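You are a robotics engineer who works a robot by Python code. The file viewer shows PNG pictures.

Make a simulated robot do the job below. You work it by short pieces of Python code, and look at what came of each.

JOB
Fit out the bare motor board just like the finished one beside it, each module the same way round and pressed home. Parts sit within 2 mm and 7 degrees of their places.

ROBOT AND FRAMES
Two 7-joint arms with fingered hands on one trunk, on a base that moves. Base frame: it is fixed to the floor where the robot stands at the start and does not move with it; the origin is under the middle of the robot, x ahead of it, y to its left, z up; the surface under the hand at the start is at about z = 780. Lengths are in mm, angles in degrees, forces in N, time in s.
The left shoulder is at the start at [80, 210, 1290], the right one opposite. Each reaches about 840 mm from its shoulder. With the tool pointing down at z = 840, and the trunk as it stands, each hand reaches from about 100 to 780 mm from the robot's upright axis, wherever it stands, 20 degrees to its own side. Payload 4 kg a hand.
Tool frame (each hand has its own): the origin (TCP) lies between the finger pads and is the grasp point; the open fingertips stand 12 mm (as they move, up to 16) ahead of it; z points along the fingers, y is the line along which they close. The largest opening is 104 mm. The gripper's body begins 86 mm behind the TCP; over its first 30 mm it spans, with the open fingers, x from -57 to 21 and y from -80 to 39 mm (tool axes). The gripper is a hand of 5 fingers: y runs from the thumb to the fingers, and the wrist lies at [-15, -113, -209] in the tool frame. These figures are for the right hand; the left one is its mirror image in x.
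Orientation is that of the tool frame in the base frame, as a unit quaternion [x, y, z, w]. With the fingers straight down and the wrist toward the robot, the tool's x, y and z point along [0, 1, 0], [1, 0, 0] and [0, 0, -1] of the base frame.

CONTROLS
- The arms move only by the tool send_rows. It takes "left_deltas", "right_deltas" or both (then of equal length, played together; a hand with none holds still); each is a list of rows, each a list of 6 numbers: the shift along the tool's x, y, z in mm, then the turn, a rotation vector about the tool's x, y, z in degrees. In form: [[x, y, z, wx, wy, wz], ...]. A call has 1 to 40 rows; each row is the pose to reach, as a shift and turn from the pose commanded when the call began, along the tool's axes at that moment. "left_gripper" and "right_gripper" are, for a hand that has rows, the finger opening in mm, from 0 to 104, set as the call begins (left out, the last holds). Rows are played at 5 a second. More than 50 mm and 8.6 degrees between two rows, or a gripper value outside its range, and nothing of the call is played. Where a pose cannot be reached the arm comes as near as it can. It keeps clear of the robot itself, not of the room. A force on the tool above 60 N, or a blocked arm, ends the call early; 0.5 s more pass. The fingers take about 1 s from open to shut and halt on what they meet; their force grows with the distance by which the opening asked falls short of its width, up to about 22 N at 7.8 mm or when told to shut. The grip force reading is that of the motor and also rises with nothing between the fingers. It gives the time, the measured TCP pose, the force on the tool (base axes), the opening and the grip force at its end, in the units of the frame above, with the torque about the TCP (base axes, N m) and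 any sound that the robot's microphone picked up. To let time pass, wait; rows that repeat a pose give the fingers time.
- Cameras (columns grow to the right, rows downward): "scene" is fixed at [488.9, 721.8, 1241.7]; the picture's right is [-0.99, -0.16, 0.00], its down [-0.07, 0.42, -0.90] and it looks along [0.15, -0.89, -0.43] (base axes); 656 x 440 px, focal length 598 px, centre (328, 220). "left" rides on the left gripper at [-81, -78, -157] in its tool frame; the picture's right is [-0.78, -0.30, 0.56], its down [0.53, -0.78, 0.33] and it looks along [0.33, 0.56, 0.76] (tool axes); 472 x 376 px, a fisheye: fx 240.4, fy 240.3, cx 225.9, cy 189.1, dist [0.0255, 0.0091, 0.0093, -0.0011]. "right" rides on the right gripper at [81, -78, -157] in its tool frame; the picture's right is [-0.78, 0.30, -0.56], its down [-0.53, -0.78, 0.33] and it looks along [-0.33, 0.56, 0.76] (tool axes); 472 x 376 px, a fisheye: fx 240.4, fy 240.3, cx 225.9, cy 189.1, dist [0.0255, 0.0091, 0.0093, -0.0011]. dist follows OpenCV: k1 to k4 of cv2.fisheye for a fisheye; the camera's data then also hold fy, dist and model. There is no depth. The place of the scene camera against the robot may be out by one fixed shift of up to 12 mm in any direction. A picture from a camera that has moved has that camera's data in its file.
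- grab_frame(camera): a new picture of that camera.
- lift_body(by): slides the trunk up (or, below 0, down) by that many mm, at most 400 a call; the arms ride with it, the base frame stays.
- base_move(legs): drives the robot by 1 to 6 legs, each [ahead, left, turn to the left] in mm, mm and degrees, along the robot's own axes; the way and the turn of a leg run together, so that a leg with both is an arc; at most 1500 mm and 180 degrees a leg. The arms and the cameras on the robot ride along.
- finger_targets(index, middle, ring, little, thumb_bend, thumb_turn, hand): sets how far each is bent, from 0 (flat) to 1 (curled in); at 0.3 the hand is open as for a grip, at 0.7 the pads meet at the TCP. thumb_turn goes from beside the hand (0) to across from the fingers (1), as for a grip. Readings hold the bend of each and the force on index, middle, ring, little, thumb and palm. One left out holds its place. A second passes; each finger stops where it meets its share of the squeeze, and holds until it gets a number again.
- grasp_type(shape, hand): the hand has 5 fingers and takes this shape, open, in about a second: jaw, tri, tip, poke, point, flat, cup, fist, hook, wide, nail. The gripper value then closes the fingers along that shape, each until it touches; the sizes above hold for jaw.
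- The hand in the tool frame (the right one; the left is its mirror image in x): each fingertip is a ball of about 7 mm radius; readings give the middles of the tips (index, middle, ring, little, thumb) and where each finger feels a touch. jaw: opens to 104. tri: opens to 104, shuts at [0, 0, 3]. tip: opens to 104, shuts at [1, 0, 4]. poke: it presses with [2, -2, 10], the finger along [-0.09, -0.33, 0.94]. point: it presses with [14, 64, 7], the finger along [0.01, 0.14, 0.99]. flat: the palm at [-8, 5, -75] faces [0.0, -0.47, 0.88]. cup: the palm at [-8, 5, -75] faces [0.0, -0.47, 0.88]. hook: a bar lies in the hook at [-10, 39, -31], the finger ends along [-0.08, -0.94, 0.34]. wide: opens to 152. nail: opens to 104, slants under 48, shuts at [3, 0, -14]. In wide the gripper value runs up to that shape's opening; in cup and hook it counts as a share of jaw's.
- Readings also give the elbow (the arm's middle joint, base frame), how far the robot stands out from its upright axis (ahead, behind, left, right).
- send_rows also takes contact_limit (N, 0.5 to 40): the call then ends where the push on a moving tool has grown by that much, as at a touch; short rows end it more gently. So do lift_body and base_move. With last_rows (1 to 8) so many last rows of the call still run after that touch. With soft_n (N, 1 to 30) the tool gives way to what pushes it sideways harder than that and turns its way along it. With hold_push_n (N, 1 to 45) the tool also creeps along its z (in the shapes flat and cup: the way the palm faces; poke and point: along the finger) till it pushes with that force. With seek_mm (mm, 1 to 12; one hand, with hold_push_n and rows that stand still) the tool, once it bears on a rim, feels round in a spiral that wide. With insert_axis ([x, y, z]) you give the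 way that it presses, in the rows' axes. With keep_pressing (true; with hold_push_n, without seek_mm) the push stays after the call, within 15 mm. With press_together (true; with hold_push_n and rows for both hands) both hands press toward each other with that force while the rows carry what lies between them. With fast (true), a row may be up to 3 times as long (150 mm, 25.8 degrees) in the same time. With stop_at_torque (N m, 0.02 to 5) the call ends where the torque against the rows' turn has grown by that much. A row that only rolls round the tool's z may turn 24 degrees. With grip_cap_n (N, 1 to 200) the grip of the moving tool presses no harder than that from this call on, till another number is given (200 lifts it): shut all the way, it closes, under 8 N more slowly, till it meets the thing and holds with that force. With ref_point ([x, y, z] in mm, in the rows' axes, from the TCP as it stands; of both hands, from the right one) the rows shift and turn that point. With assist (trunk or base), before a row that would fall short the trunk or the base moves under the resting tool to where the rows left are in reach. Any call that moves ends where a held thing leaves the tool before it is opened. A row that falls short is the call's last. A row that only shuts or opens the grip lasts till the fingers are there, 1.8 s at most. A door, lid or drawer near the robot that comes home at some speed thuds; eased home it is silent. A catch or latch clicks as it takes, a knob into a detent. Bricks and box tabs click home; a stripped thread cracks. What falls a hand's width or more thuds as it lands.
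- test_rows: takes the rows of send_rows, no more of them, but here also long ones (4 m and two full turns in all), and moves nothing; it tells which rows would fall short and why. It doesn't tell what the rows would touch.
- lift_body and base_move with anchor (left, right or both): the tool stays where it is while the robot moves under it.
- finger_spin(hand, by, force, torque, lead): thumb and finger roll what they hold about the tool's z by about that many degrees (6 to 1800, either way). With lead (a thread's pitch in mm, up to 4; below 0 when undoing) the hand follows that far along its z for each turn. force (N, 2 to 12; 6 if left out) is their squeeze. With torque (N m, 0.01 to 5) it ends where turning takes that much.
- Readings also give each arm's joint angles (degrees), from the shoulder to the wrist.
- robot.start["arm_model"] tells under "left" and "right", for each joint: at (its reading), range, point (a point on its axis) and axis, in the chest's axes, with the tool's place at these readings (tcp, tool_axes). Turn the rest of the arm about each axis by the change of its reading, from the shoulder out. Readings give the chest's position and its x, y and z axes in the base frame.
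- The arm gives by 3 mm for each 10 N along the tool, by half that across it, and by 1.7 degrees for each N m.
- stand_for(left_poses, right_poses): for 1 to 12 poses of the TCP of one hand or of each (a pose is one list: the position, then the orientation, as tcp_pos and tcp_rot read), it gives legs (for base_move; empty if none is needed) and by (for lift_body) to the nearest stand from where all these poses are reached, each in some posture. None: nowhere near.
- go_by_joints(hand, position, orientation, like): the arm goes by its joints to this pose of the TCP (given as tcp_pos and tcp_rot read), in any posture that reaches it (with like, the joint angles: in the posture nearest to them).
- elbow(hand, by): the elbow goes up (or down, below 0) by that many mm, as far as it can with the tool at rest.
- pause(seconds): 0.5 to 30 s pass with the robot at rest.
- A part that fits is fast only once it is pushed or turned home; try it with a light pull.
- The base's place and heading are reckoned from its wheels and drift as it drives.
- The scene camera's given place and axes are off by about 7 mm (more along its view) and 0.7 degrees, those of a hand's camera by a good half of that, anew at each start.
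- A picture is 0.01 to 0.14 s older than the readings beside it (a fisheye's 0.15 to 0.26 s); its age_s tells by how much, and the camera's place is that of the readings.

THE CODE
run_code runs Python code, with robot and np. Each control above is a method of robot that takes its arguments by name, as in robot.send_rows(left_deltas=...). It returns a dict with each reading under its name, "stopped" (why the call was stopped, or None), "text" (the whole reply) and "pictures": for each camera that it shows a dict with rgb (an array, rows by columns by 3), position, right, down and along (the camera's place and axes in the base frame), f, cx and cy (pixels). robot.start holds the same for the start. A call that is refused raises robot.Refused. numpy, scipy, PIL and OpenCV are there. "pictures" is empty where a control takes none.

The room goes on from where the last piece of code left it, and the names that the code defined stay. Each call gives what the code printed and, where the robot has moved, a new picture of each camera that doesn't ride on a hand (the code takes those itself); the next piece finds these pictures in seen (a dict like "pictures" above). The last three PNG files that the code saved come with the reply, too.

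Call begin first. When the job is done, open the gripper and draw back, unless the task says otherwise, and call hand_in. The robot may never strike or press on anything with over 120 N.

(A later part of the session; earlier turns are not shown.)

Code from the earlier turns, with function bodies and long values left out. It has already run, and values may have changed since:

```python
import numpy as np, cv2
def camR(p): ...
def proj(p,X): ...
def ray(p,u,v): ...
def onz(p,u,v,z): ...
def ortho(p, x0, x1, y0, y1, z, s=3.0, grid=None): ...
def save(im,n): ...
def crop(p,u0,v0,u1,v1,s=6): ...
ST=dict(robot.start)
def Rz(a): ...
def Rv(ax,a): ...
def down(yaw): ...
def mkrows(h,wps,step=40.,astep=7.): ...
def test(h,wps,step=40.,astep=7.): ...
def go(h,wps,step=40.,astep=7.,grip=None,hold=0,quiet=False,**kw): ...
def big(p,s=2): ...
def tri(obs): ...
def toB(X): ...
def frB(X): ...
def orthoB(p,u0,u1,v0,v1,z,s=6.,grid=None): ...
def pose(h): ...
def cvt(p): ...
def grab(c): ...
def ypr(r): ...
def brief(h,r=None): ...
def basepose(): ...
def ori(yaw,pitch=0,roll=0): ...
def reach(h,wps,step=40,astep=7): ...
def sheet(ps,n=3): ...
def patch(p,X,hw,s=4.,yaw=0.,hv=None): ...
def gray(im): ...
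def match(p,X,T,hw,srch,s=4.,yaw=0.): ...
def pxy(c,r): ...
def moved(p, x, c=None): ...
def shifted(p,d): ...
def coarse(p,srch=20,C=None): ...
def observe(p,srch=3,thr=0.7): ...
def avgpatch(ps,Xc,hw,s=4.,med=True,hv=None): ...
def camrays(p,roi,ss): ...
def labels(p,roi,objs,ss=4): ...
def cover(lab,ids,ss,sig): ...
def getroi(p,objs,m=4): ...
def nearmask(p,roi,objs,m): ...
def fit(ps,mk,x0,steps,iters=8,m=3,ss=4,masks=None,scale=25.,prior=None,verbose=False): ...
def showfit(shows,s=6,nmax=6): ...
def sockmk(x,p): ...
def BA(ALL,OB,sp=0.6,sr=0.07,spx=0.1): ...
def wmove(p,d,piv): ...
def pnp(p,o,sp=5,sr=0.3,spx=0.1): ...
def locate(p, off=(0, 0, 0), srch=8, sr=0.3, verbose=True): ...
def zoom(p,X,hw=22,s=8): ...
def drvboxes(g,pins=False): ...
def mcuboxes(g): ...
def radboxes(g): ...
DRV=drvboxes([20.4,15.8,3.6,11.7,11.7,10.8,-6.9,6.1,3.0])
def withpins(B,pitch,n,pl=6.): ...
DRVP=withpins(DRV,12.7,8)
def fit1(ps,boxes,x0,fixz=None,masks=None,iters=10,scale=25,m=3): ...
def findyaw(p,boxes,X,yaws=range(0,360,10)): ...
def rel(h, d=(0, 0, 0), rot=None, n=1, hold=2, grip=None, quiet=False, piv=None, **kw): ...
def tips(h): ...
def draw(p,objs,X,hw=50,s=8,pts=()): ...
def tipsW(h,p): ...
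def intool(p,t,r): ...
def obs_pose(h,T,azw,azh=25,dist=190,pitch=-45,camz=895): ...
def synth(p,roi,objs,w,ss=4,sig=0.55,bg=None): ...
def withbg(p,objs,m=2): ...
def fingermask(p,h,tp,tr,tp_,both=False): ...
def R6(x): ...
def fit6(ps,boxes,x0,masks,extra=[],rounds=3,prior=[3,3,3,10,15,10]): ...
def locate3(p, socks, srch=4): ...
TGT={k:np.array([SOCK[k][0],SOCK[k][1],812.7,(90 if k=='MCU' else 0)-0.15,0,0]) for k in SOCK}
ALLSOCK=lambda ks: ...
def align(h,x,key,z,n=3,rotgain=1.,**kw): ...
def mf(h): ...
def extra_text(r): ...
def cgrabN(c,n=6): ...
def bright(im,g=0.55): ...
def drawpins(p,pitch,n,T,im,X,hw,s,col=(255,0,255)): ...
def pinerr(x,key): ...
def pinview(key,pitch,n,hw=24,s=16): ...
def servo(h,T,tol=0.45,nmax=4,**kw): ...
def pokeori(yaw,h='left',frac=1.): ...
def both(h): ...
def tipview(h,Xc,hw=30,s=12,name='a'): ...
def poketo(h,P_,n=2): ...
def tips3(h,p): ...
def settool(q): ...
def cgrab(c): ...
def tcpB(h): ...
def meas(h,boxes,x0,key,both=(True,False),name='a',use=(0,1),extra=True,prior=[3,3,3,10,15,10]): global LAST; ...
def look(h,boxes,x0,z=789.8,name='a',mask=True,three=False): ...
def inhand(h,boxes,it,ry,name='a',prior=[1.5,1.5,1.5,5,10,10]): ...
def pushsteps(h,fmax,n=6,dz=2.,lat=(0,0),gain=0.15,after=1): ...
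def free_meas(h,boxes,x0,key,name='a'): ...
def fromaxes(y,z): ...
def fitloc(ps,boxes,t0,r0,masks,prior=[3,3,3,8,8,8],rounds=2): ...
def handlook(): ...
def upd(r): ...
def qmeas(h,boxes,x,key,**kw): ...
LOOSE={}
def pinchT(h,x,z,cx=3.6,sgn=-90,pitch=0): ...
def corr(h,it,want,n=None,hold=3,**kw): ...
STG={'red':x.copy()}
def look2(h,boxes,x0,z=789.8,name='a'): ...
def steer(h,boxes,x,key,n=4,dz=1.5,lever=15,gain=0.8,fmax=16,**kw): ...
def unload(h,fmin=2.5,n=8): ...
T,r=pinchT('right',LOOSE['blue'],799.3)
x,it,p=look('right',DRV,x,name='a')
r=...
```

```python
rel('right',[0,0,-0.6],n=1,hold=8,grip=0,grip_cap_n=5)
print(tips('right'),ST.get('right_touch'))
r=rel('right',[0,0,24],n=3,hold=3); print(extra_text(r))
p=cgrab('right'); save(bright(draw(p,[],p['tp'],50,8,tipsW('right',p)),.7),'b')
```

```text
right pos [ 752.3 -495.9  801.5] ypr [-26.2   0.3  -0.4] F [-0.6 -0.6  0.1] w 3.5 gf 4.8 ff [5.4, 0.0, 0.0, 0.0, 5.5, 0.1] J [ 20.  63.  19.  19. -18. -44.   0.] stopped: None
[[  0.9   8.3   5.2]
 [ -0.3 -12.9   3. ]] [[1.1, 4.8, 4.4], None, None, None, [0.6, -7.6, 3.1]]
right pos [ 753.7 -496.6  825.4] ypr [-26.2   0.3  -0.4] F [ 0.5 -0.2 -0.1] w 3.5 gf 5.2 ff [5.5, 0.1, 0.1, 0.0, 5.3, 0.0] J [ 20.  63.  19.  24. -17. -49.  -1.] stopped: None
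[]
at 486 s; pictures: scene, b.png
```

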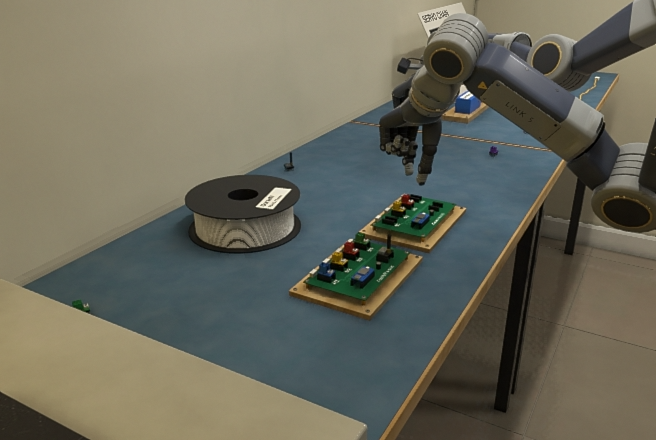

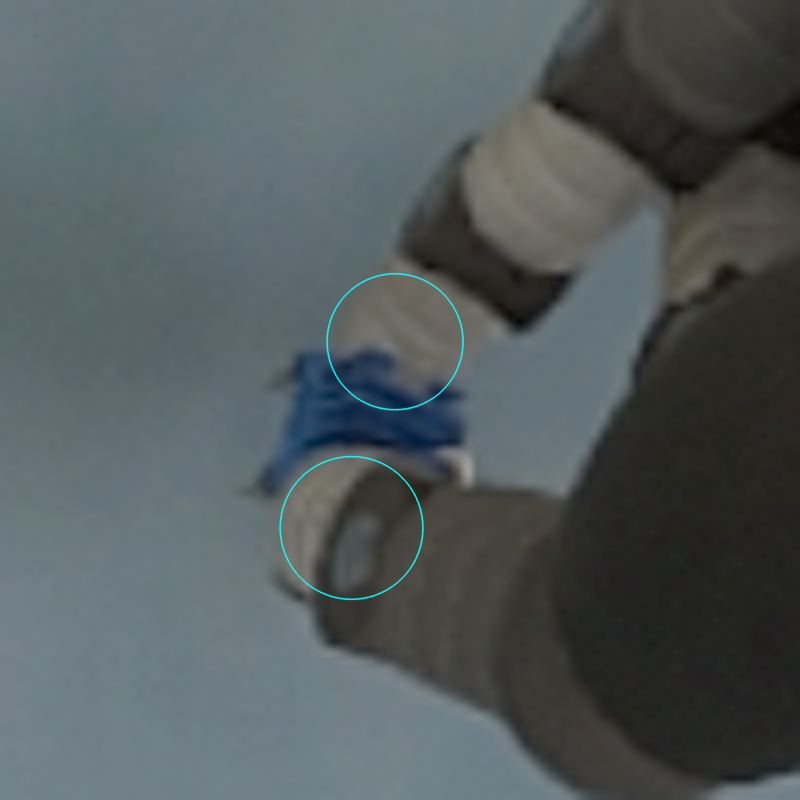

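```python
p0,r0=pose('right')
go('right',[(p0+[0,0,20],r0),([640,-350,845],ori(-30))],step=25,hold=1)
r=upd(robot.lift_body(by=100)); brief('right')
go('right',[([530,-225,860],ori(-30)),([530,-225,812],ori(-30))],step=25,hold=3)
p=cgrab('right'); print(p['tp'])
r=rel('right',[0,0,-(p['tp'][2]+pose('right')[0][2])/2+800.0],n=6,hold=1,contact_limit=2); print(extra_text(r))
p=cgrab('right'); print(p['tp']); save(bright(draw(p,[],p['tp'],50,8,tipsW('right',p)),.7),'b')
```

```text
right pos [ 639.8 -350.5  844.7] ypr [-29.7   0.4   0. ] F [-0.2 -0.4  0.3] w 4.9 gf 4.8 ff [5.9, 0.0, 0.0, 0.1, 5.8, 0.1] J [ -2.  32.  18.  82. -18. -76.  13.] stopped: None
right pos [ 640.  -351.4  943.8] ypr [-29.7   0.4   0. ] F [0.6 0.2 0.2] w 4.5 gf 4.8 ff [5.2, 0.1, 0.0, 0.0, 5.4, 0.0] J [ -4.  32.  20.  81. -19. -75.  12.] stopped: None
right pos [ 529.6 -223.9  811.1] ypr [-30.1   0.1   0.1] F [-1.2 -0.5 -0.7] w 4.5 gf 5.1 ff [5.3, 0.1, 0.0, 0.0, 5.3, 0.0] J [-22.   3.  12.  89. -27. -65.  47.] stopped: None
[ 528.54972207 -222.51006975  810.71528669]
right pos [ 530.6 -224.1  800.2] ypr [-30.1  -0.3  -0.1] F [ 0.4 -0.1 -0.3] w 4.5 gf 4.5 ff [5.4, 0.0, 0.1, 0.0, 5.3, 0.0] J [-22.   3.  12.  87. -28. -62.  48.] stopped: None
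[]
[ 530.97583381 -223.08376977  799.57407314]
at 495 s; pictures: scene, b.png
```

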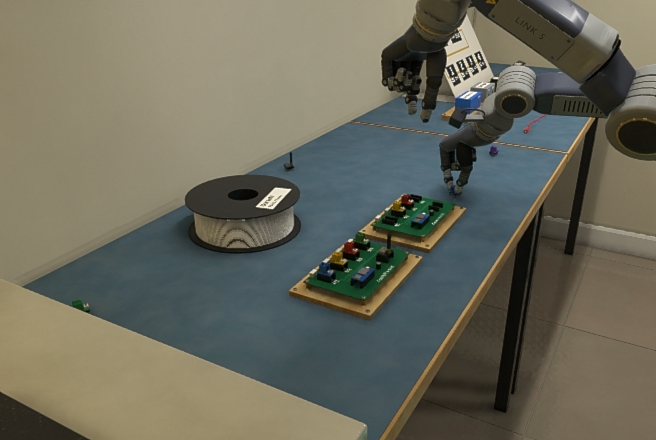

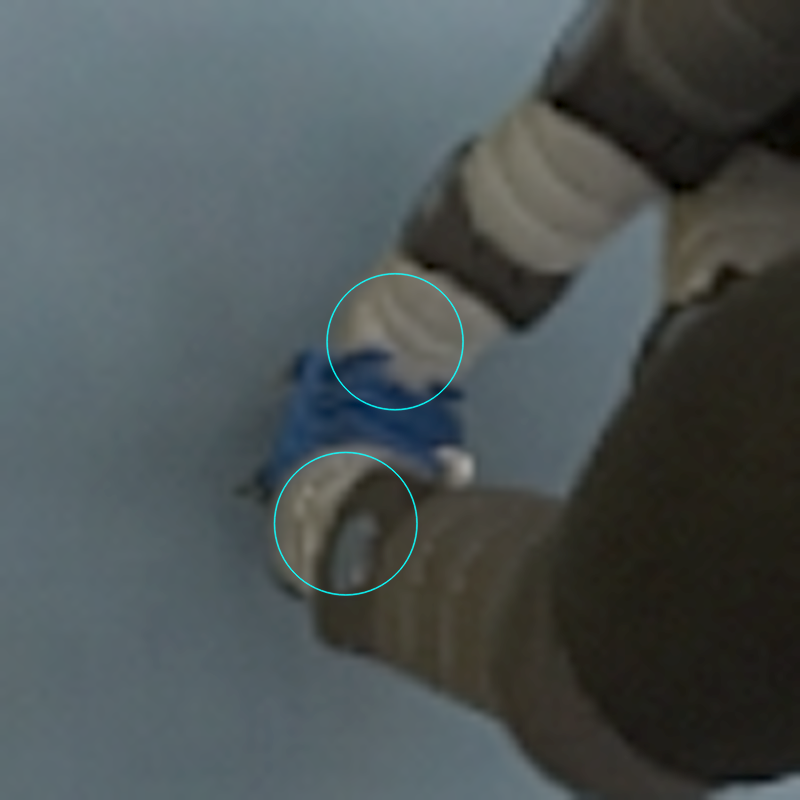

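```python
rel('right',[0,0,-0.8],n=1,hold=2)
rel('right',[0,0,0],n=1,hold=4,grip=24)
rel('right',[0,0,30],n=3,hold=3)
x,it,p=look('right',DRV,[528,-225,61])
STG['blue']=x.copy()
go('right',[(pose('right')[0]+[0,0,50],None),([520,-450,910],ori(0,-15))],grip=12)
T,r=pinchT('left',x,799.3,cx=1,sgn=-88)
wps=[([510,-100,930],ori(-30)),(T+[0,0,80],r),(T+[0,0,35],r)]
print(reach('left',wps+[(T,r),(T+[0,0,60],r),([575,-5,860],ori(-88)),([575,-5,820],ori(-88))]))
go('left',wps,grip=26,hold=4)
x,it,p=look2('left',DRV,x,name='b')
```

```text
right pos [ 530.4 -223.7  801. ] ypr [-30.   -0.5   0.1] F [0.2 0.2 3.4] w 3.3 gf 4.9 ff [5.6, 0.0, 0.1, 0.0, 6.5, 0.0] J [-22.   3.  12.  86. -28. -62.  48.] stopped: None
right pos [ 530.7 -223.3  798.6] ypr [-30.1  -0.5  -0. ] F [ 1.3  0.3 -0.4] w 21.6 gf 0.0 ff [0.0, 0.1, 0.0, 0.0, 0.1, 0.0] J [-22.   3.  12.  86. -28. -62.  48.] stopped: None
right pos [ 529.9 -225.8  829.3] ypr [-30.1  -0.5  -0. ] F [-0.1 -0.  -0.1] w 21.6 gf 0.1 ff [0.0, 0.0, 0.0, 0.1, 0.0, 0.0] J [-22.   4.  12.  92. -26. -67.  45.] stopped: None
module [ 527.15 -225.06   61.13] rms 5.0 in tool [-1.15 -3.24 36.81] rel yaw 91.3
right pos [ 520.3 -449.8  906.2] ypr [ -0.2 -15.1   0.6] F [-0.8 -0.7  0. ] w 10.3 gf 0.1 ff [0.1, 0.1, 0.0, 0.1, 0.0, 0.0] J [ 14.  12.  38.  93.  34. -70. -54.] stopped: None
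(True, 'every row is in reach\nleft fingertips at the last pose, as now bent (base frame): [[529.0, -227.0, 815.0], [544.0, -207.0, 866.0], [561.0, -210.0, 873.0], [572.0, -211.0, 880.0], [542.0, -188.0, 816.0]]')
left pos [ 527.3 -224.2  833.4] ypr [-26.6   0.3  -0. ] F [0.1 0.3 0. ] w 24.6 gf 0.2 ff [0.1, 0.0, 0.1, 0.0, 0.0, 0.0] J [-73.  42.  53.  54. -37. -47.   8.] stopped: None
locate n 8 corr [-1.53 -0.47  0.99 -0.01 -0.02  0.03] err 0.04 0.09
module [ 526.4  -224.69   61.83] rms 5.4 in tool [-0.97  1.56 44.54] rel yaw 88.5 | free z [-0.26  2.38 46.58]
at 505 s; pictures: scene, a.png, b.png
```

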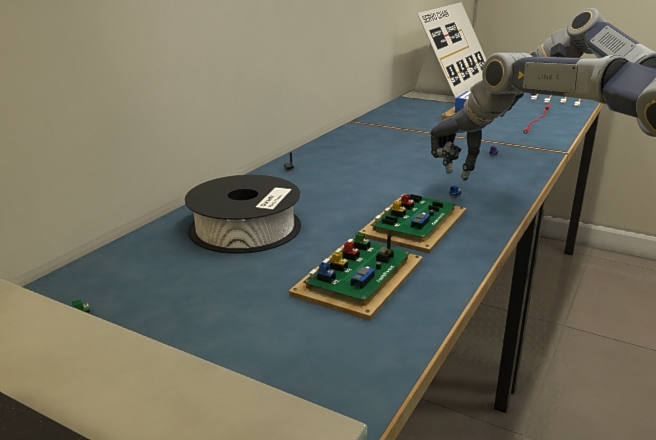

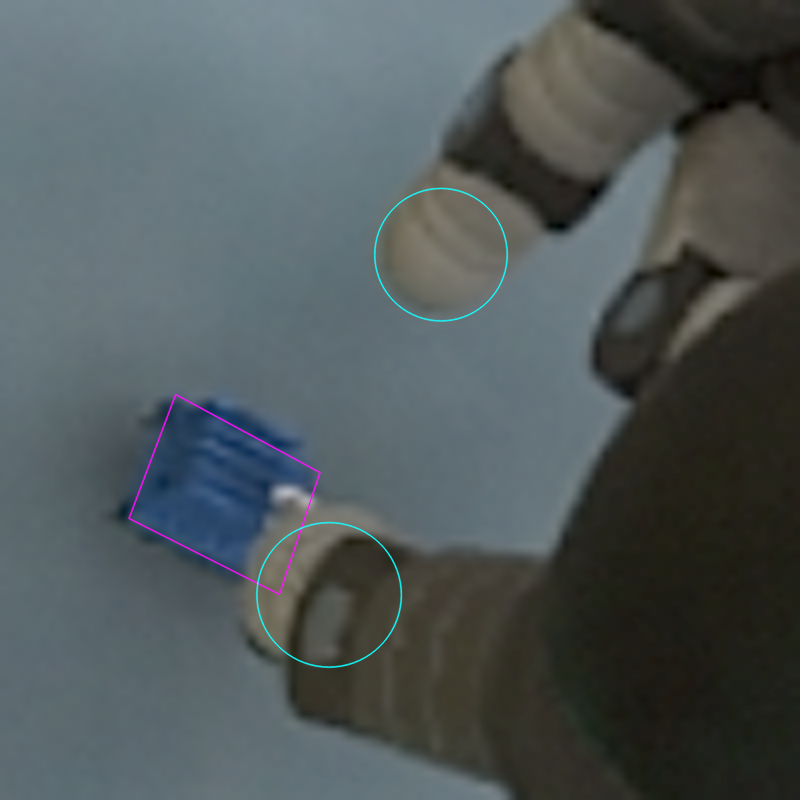

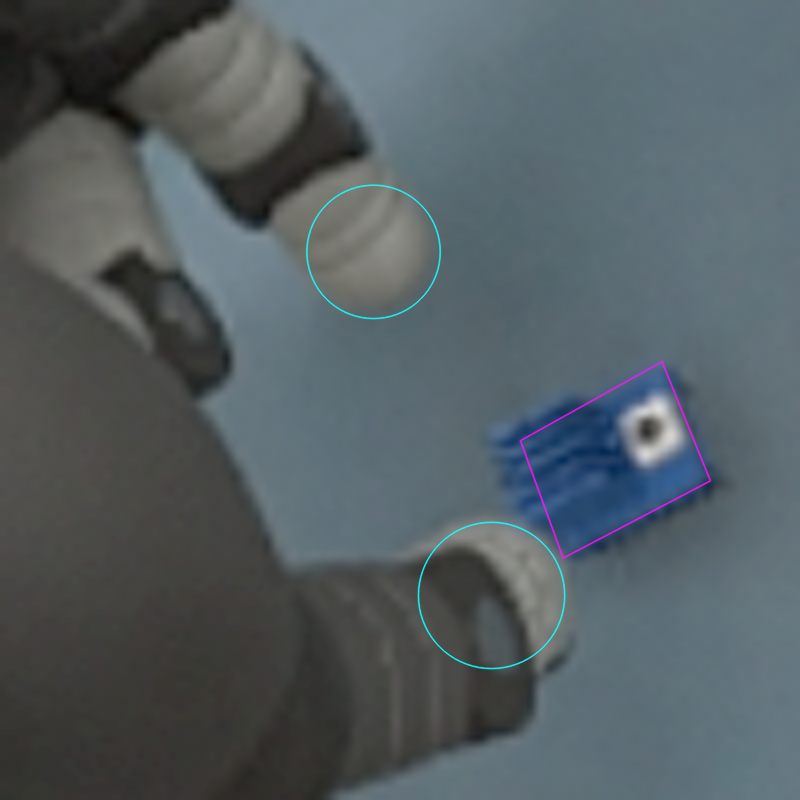

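```python
corr('left',it,[-1.6,-0.5,20])
x,it,p=look2('left',DRV,x)
corr('left',it,[-1.6,-0.5,9.5])
x,it,p=look2('left',DRV,x)
if np.abs(it-[-1.6,-0.5,9.5]).max()>0.5:
    corr('left',it,[-1.6,-0.5,9.5]); x,it,p=look2('left',DRV,x)
```

```text
left pos [ 530.6 -224.   810.4] ypr [-26.6   0.3  -0. ] F [ 0.5 -0.7  0. ] w 24.6 gf 0.1 ff [0.0, 0.0, 0.1, 0.0, 0.0, 0.0] J [-71.  42.  52.  48. -38. -42.  10.] stopped: None
locate n 7 corr [ 0.28 -0.84  1.03 -0.01 -0.04 -0.  ] err 0.09 0.15
module [ 526.6  -224.93   61.45] rms 5.0 in tool [-1.66 -1.22 21.42] rel yaw 88.0 | free z [-1.72 -1.29 21.27]
left pos [ 530.2 -224.   797.8] ypr [-26.6   0.3  -0. ] F [-1.1 -0.2  0.1] w 24.6 gf 0.0 ff [0.0, 0.0, 0.0, 0.1, 0.0, 0.0] J [-70.  42.  52.  46. -40. -40.  11.] stopped: None
locate n 7 corr [-0.87 -0.2   1.46  0.04 -0.03 -0.05] err 0.06 0.15
module [ 526.57 -224.84   61.68] rms 5.1 in tool [-1.65 -1.48  9.34] rel yaw 88.3 | free z [-2.25 -2.18  7.87]
left pos [ 528.2 -223.5  797.1] ypr [-26.6   0.3  -0. ] F [ 0.6 -1.2 -0.2] w 24.6 gf 0.0 ff [0.0, 0.0, 0.1, 0.0, 0.0, 0.0] J [-70.  42.  52.  46. -39. -40.  11.] stopped: None
locate n 7 corr [-0.74  0.2   0.75  0.02 -0.01 -0.05] err 0.05 0.12
module [ 526.41 -224.82   61.39] rms 5.4 in tool [-1.47 -0.4   8.95] rel yaw 88.0 | free z [-1.01  0.1  10.  ]
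at 508 s; pictures: scene, a.png
```

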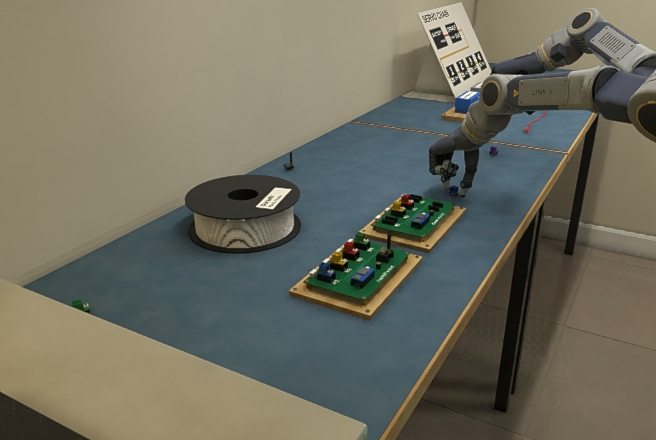

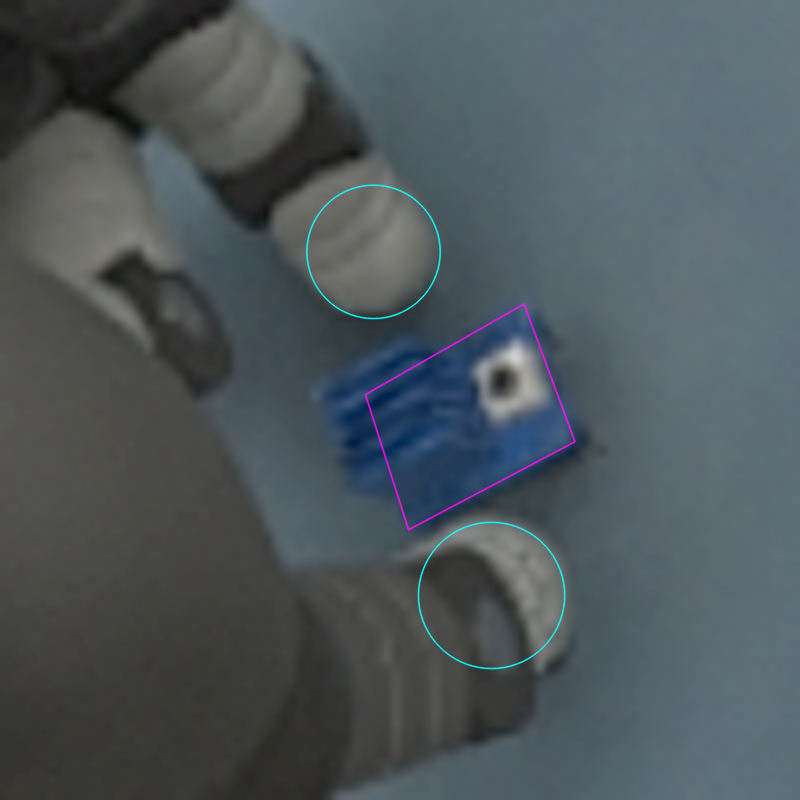

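```python
rel('left',[0,0,0.4],n=1,hold=8,grip=0,grip_cap_n=6)
print(tips('left'),ST.get('left_touch'))
x,it,p=look2('left',DRV,x)
r=rel('left',[0,0,24],n=3,hold=3); print(extra_text(r))
p=cgrab('left'); save(bright(draw(p,[],p['tp'],50,8,tipsW('left',p)),.7),'b')
```

```text
left pos [ 528.2 -223.6  797.7] ypr [-26.6   0.3  -0. ] F [-0.4  1.3  1.4] w 7.3 gf 4.6 ff [4.4, 0.0, 0.0, 0.1, 4.5, 0.1] J [-70.  42.  52.  46. -39. -40.  11.] stopped: None
[[ -1.2  11.8   3.7]
 [  0.2 -12.6   2.8]] [[-1.2, 7.3, 6.0], None, None, None, [0.0, -5.5, 5.4]]
locate n 7 corr [-0.13 -0.65 -0.01  0.02 -0.02 -0.03] err 0.06 0.08
module [ 527.07 -225.63   59.84] rms 5.2 in tool [-1.25  0.64  9.27] rel yaw 86.4 | free z [-1.24  0.66  9.3 ]
left pos [ 527.8 -225.1  822.3] ypr [-26.6   0.3  -0. ] F [0.8 0.2 0. ] w 7.2 gf 5.2 ff [4.2, 0.1, 0.1, 0.0, 4.1, 0.1] J [-71.  42.  52.  51. -38. -45.   9.] stopped: None
[]
at 512 s; pictures: scene, a.png, b.png
```

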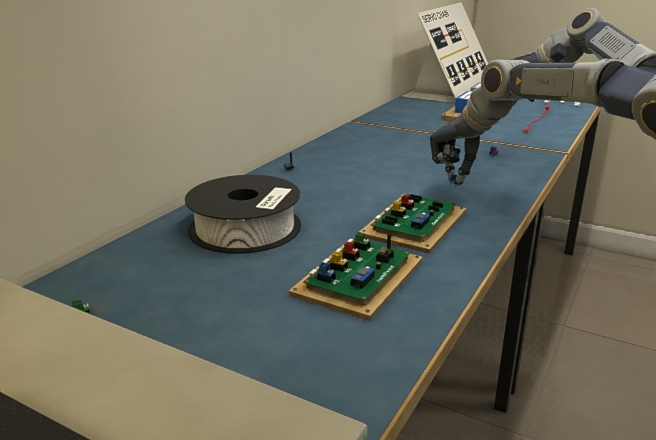

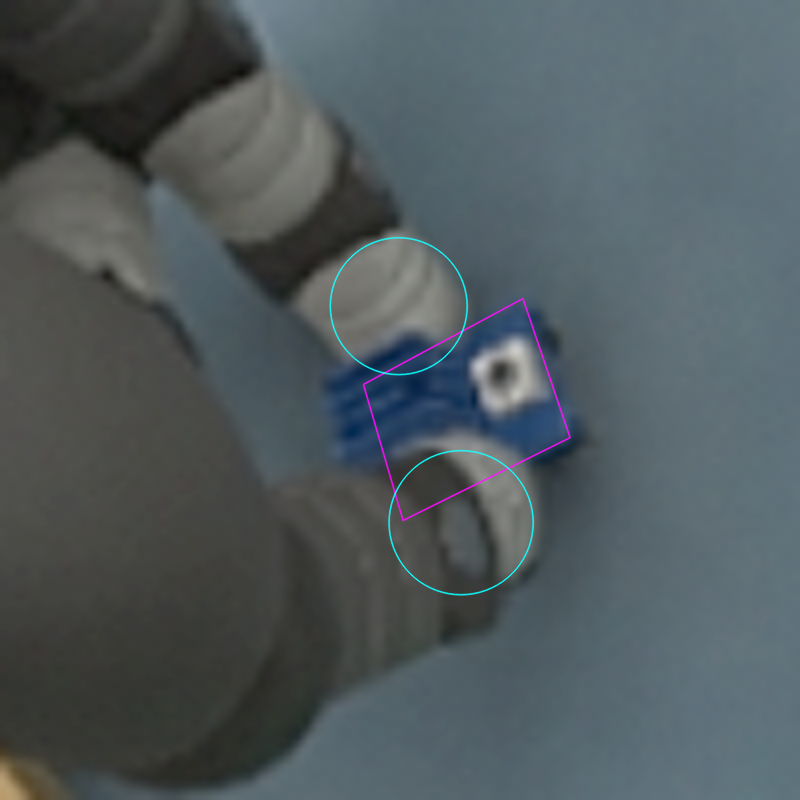

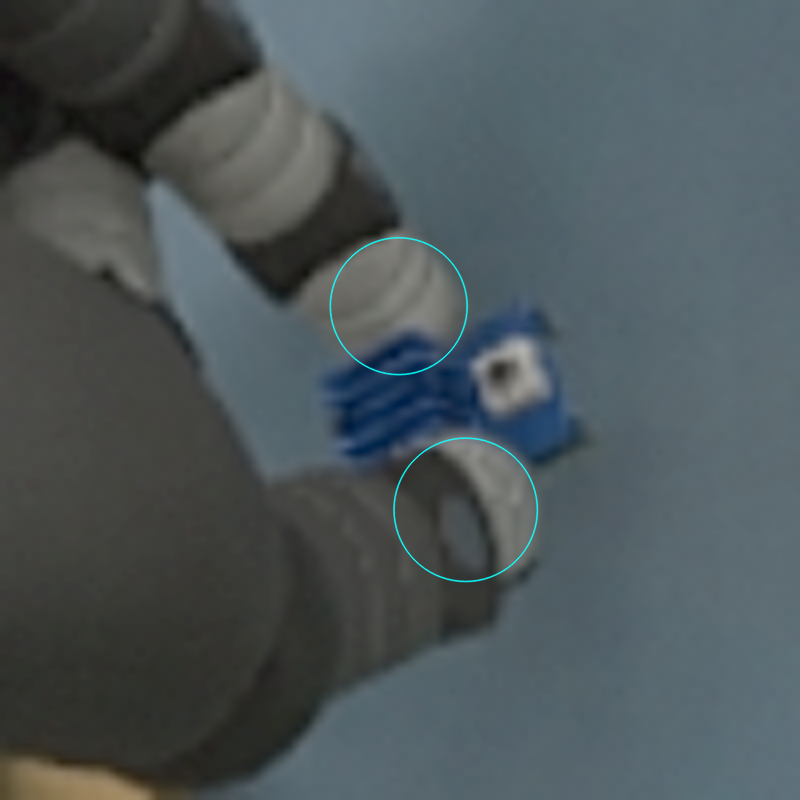

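```python
rel('left',[0,0,-12],n=2,hold=8,grip=0,grip_cap_n=6)
print(tips('left'),ST.get('left_touch'))
p=cgrab('left'); save(bright(draw(p,[],p['tp'],50,8,tipsW('left',p)),.7),'b')
```

```text
left pos [ 528.4 -224.2  809.4] ypr [-26.6   0.3  -0. ] F [-1.1  0.4  0.1] w 8.7 gf 6.1 ff [5.6, 0.1, 0.0, 0.0, 5.4, 0.0] J [-71.  42.  53.  48. -39. -42.  10.] stopped: None
[[ -1.2  11.8   3.7]
 [ -0.5 -11.4   3.2]] [[-1.0, 7.1, 4.9], None, None, None, [-1.6, -6.2, 5.0]]
at 514 s; pictures: scene, b.png
```

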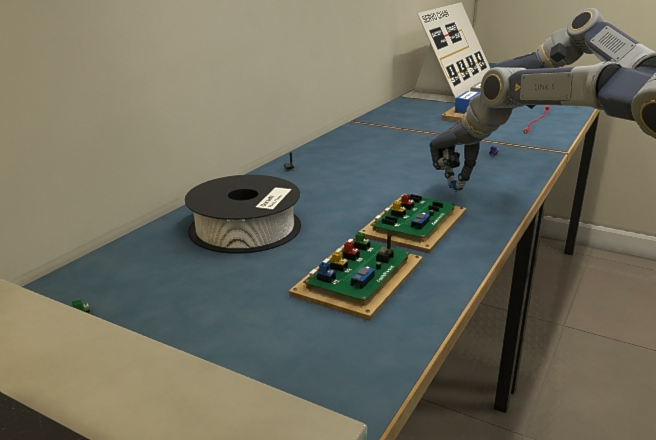

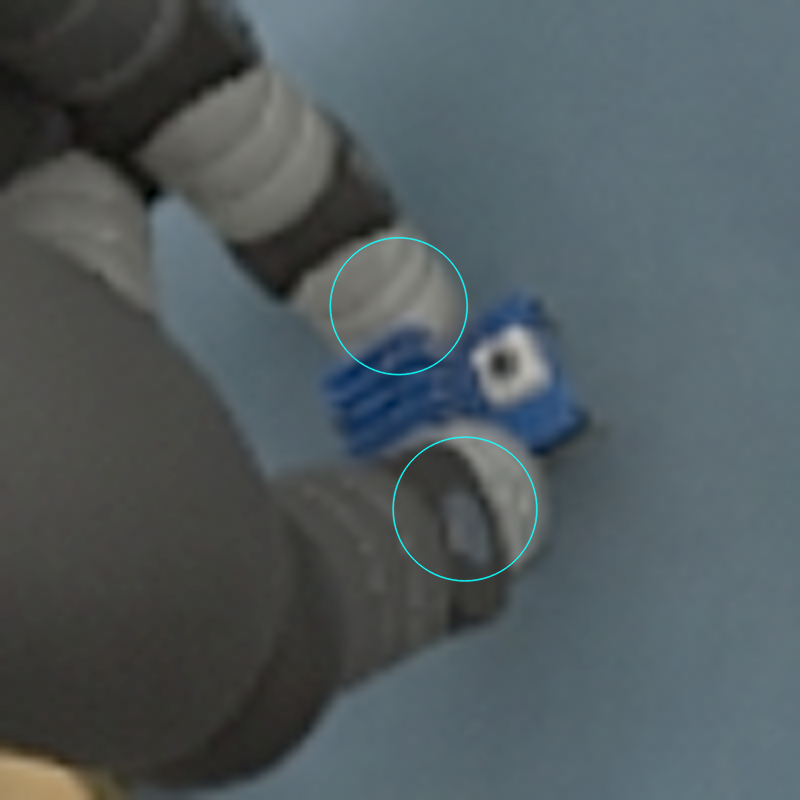

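```python
IT=np.array([-1.3,1.0,9.3]); key='M1'
r=ori(-88); T=np.array([*TGT[key][:2],829])-r.apply(IT)
p0,r0=pose('left')
go('left',[(p0+[0,0,55],r0),(T+[0,0,25],r),(T,r)],step=25,astep=6,hold=2)
print(ST['left_elbow'],ST.get('left_touch'))
Po,Ro=obs_pose('right',TGT[key][:2],48,13,190,camz=908)
wps=[(Po+[0,-90,50],Ro),(Po,Ro)]
print(reach('right',wps))
go('right',wps,hold=4)
x=meas('left',DRVP,[*TGT[key][:2],829,0,0,0],key)
save(np.hstack([big(q) for q in LAST['qs']]),'b')
```

```text
left pos [573.2  -3.  839.5] ypr [-88.2  -0.2   0. ] F [0.3 1.  0.8] w 7.6 gf 6.1 ff [5.2, 0.1, 0.1, 0.0, 5.3, 0.0] J [-30.  41.  46.  53.   9. -88. -96.] stopped: None
[291.0, -25.3, 1057.6] [[-1.1, 6.5, 5.2], None, None, None, [-0.7, -5.8, 4.8]]
(True, 'every row is in reach\nright fingertips at the last pose, as now bent (base frame): [[556.0, -325.0, 859.0], [511.0, -347.0, 884.0], [508.0, -364.0, 887.0], [505.0, -378.0, 891.0], [536.0, -331.0, 841.0]]')
right pos [ 626.7 -114.6  852. ] ypr [ 34.8 -44.8   0.5] F [ 0.4 -0.4 -0.4] w 10.3 gf 0.1 ff [0.0, 0.1, 0.0, 0.0, 0.0, 0.1] J [ -14.    9.   22.   64.   95.  -41. -107.] stopped: None
locate n 11 corr [-0.63 -0.16  0.7  -0.01  0.02  0.03] err 0.06 0.2
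 feats ['M1', 'M2', 'M3', 'M4', 't2', 't3', 't4', 'cap'] [-0.69  1.45  0.84 -0.03  0.02 -0.03] [0.11 0.04 0.09 0.06 0.12 0.05 0.02 0.29]
module [572.09  -3.06 830.66   0.27  -0.47   1.62] err [ 0.67  2.18 17.96  0.42 -0.47  1.62] pins [ 0.75  2.47 12.26] rms 7.2 tcp [573.41  -1.89 839.73] in tool [-1.37  1.08  9.08]
at 521 s; pictures: scene, a.png, b.png
```

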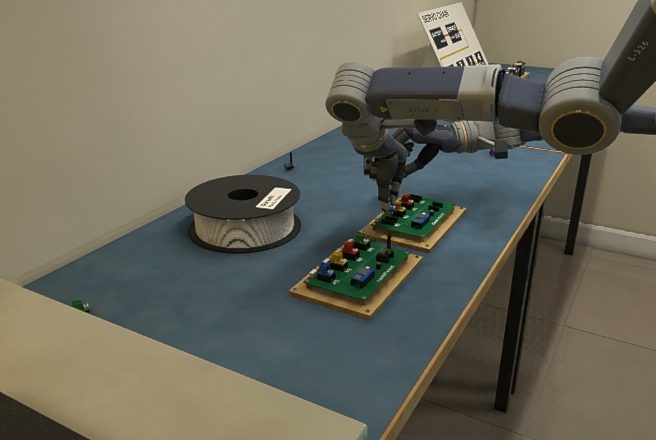

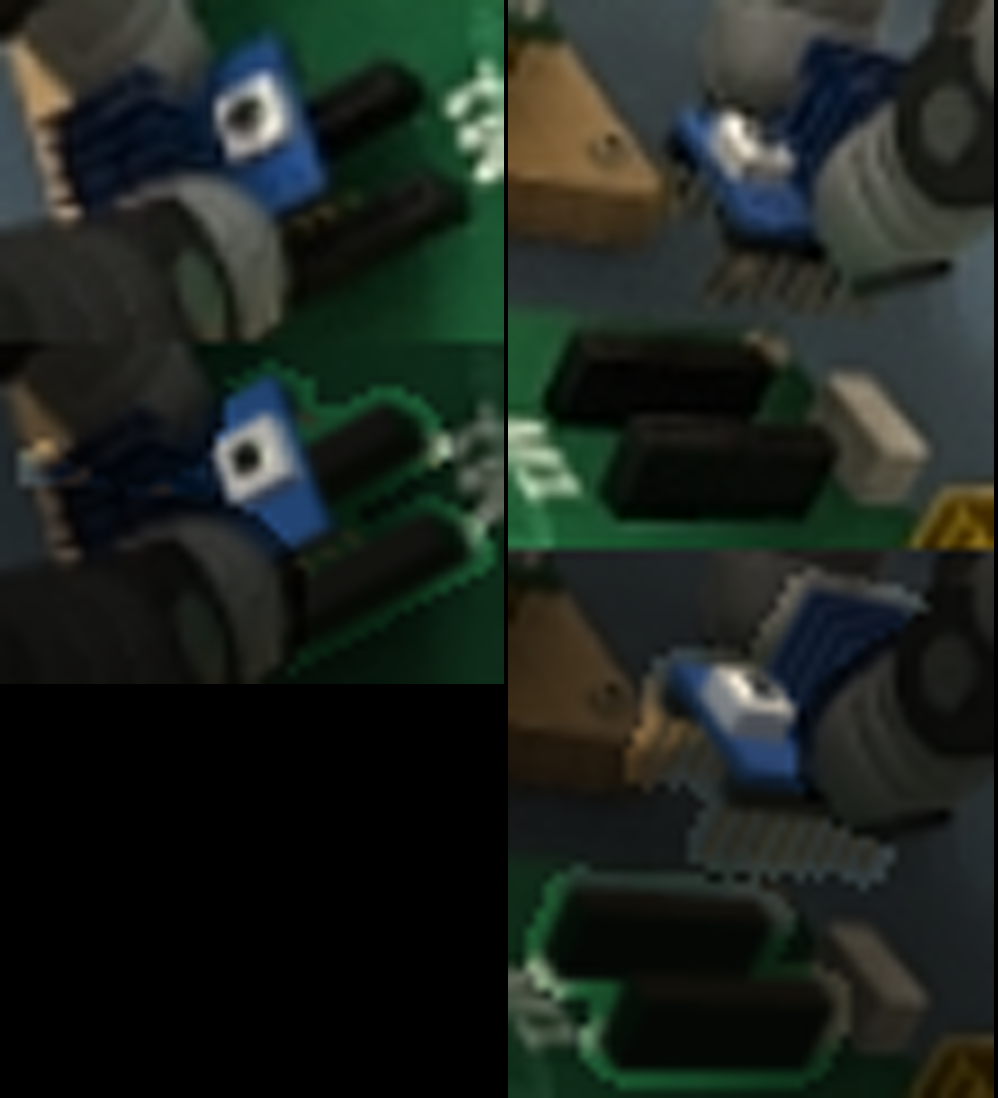

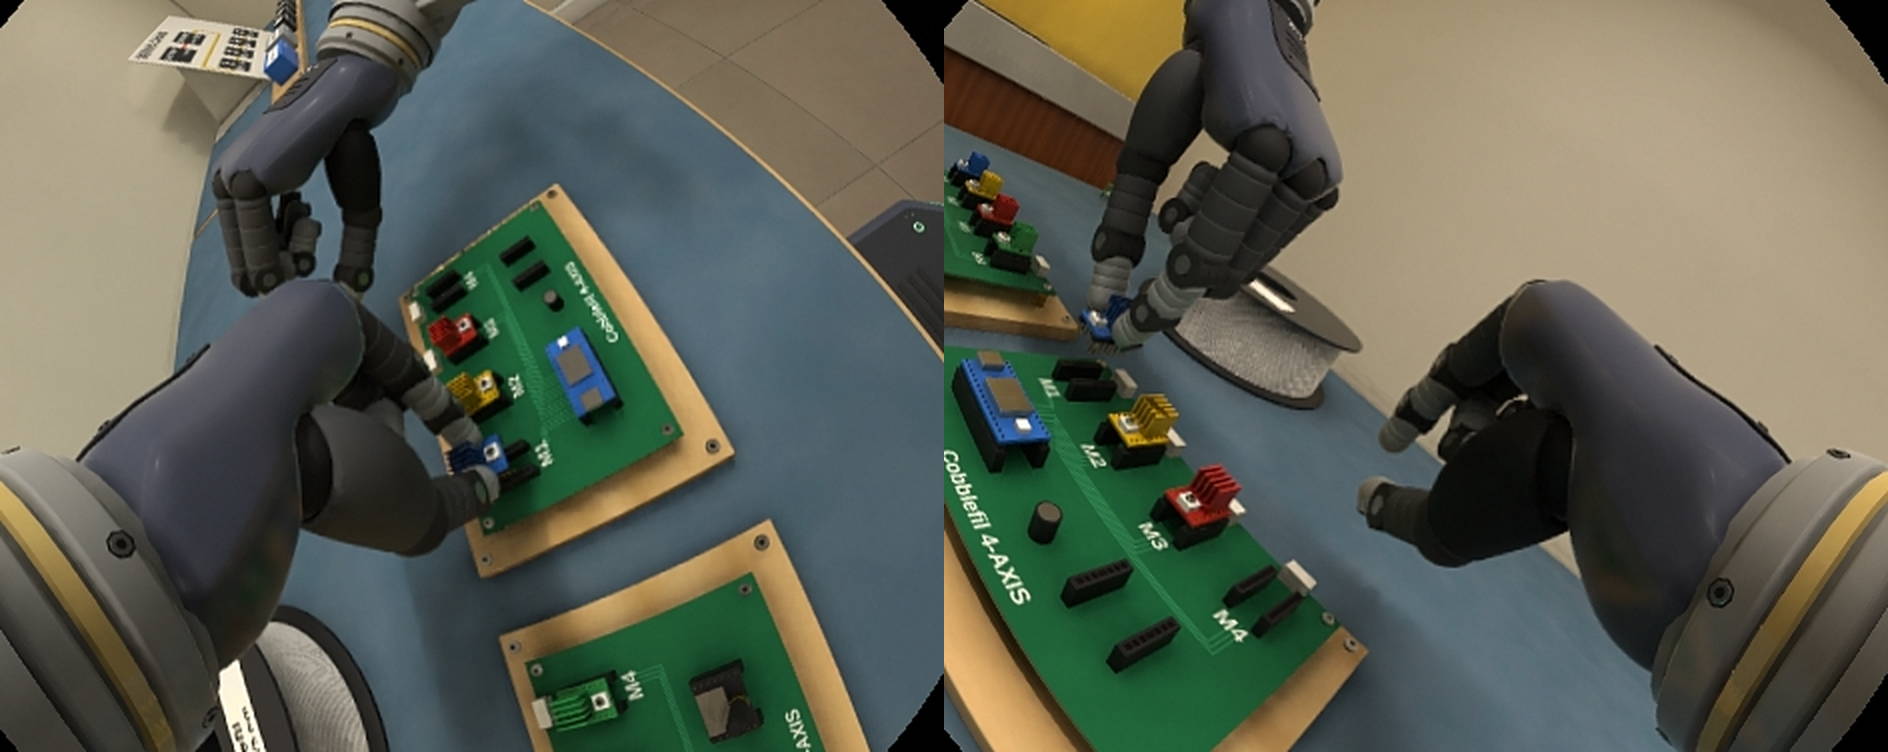

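```python
x=align('left',x,key,824,hold=3,quiet=True,rotgain=0.7)
x=qmeas('left',DRVP,x,key)
x=align('left',x,key,821,n=2,hold=3,quiet=True,rotgain=0.5)
x=qmeas('left',DRVP,x,key)
save(pinview(key,12.7,8),'b'); print(mf('left'))
```

```text
err [-0.1  -1.17 10.46  1.42  3.07  1.9 ] pins [-0.64 -0.85  4.78] tcp [573.   -4.9 832.3]
   err [-0.26  0.12  8.43  0.31  1.91  0.84] pins [-0.6   0.27  2.73] tcp [572.8  -3.6 830.3]
[-0.3 -0.1 -0.1]
at 524 s; pictures: scene, a.png, b.png
```

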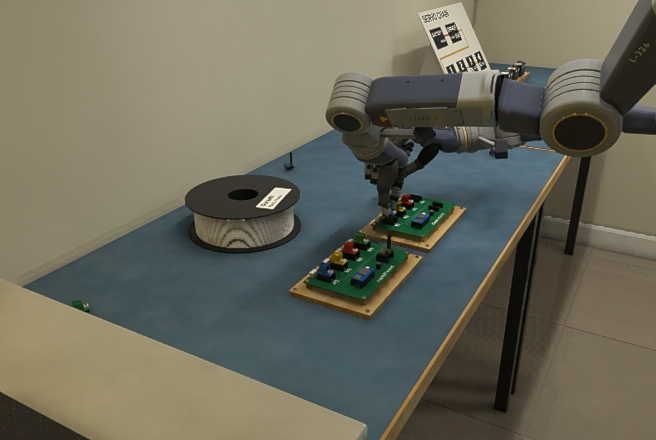

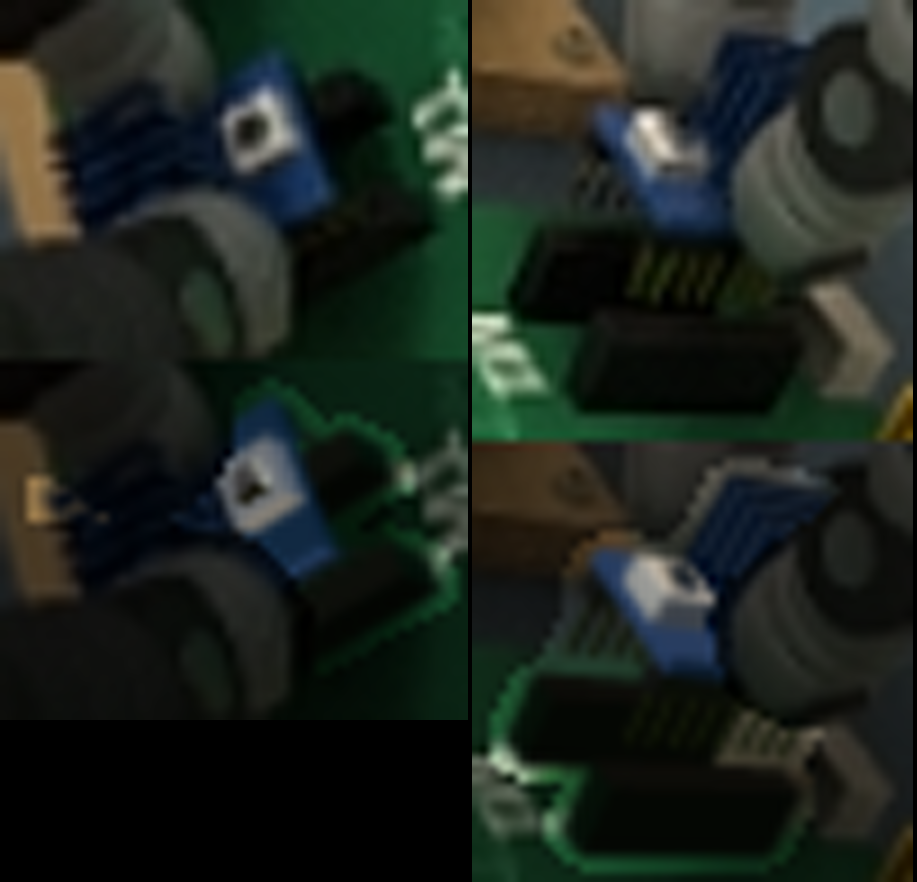

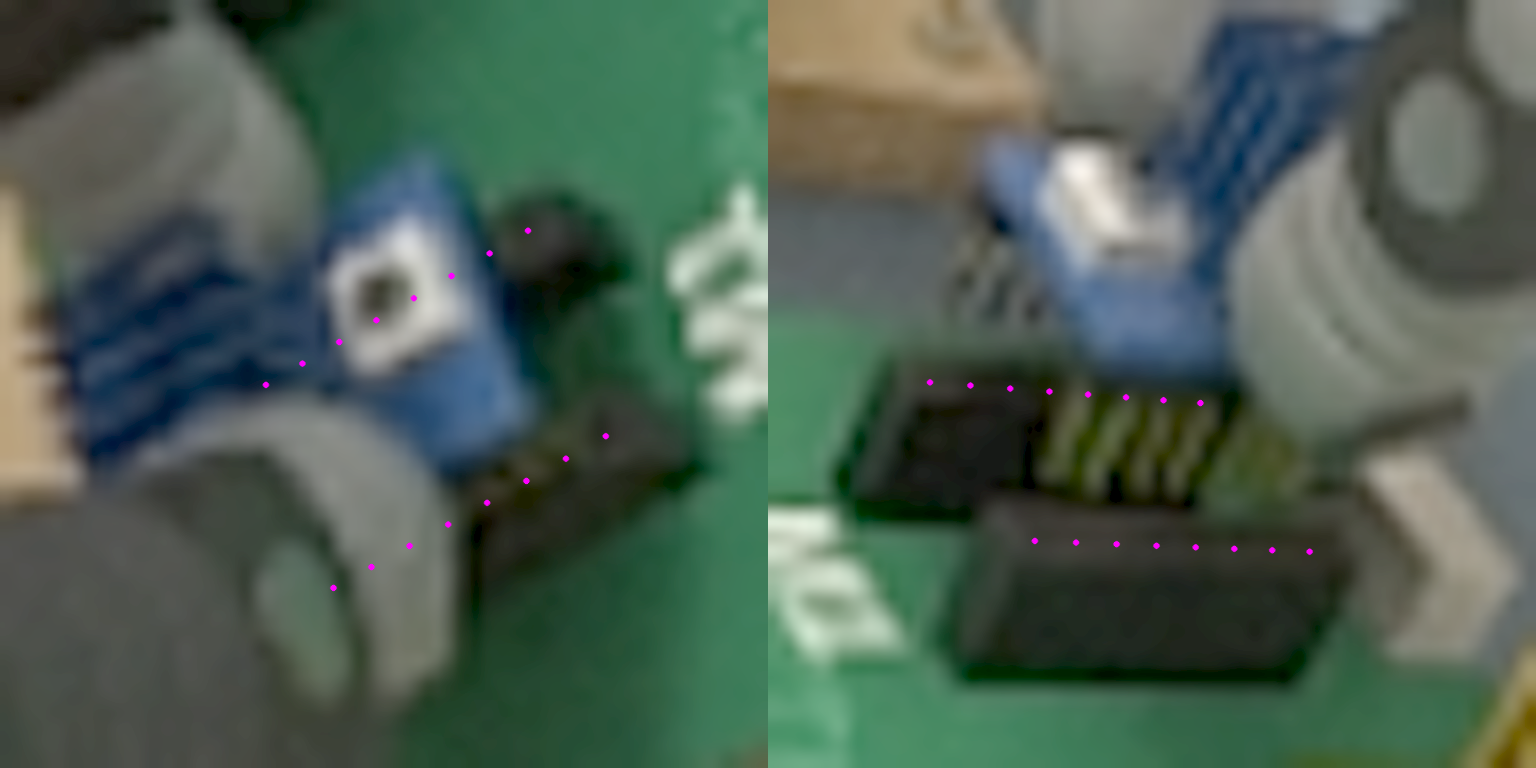

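```python
rel('left',[0.5,-0.25,-3],n=2,hold=3,quiet=True); print(mf('left'),ST['left_finger forces'])
x[2]-=3; x=qmeas('left',DRVP,x,key)
x=steer('left',DRVP,x,key,n=2,gain=0.0)
x=steer('left',DRVP,x,key,n=2,gain=0.5)
save(pinview(key,12.7,8),'b')
```

```text
[ 0.1 -1.3  2.2] [6.8, 0.0, 0.0, 0.0, 4.8, 0.0]
   err [ 0.33 -0.2   5.67 -0.44  1.75  1.03] pins [ 0.03 -0.01 -0.02] tcp [573.   -4.3 827.8]
[-0.  0.] [ 0.1 -1.3  2.2] [6.8, 0.1, 0.0, 0.1, 4.7, 0.0] []
   err [ 0.25 -0.13  5.66 -0.13  1.71  0.05] pins [-0.05 -0.12 -0.04] tcp [573.   -4.2 827.7]
[-0.  0.] [-0.2 -1.2  4. ] [7.5, 0.1, 0.1, 0.0, 5.1, 0.0] []
   err [ 0.82 -0.23  4.79 -0.61  6.51 -0.62] pins [-0.33 -0.33 -0.84] tcp [573.6  -4.2 826.7]
[-0.85 -0.07] [ 0.3 -1.4  6.6] [7.8, 0.0, 0.0, 0.0, 6.4, 0.1] []
   err [ 0.59 -0.39  4.17 -0.79  5.64 -0.84] pins [-0.4  -0.52 -1.49] tcp [573.1  -4.3 825.8]
[-0.74 -0.1 ] [ 0.7 -0.7  7.1] [8.3, 0.0, 0.0, 0.1, 6.9, 0.0] []
   err [-0.09 -0.1   4.18 -1.73 -1.03 -3.59] pins [ 0.07 -0.73 -1.5 ] tcp [572.5  -3.9 824.7]
at 529 s; pictures: scene, a.png, b.png
```

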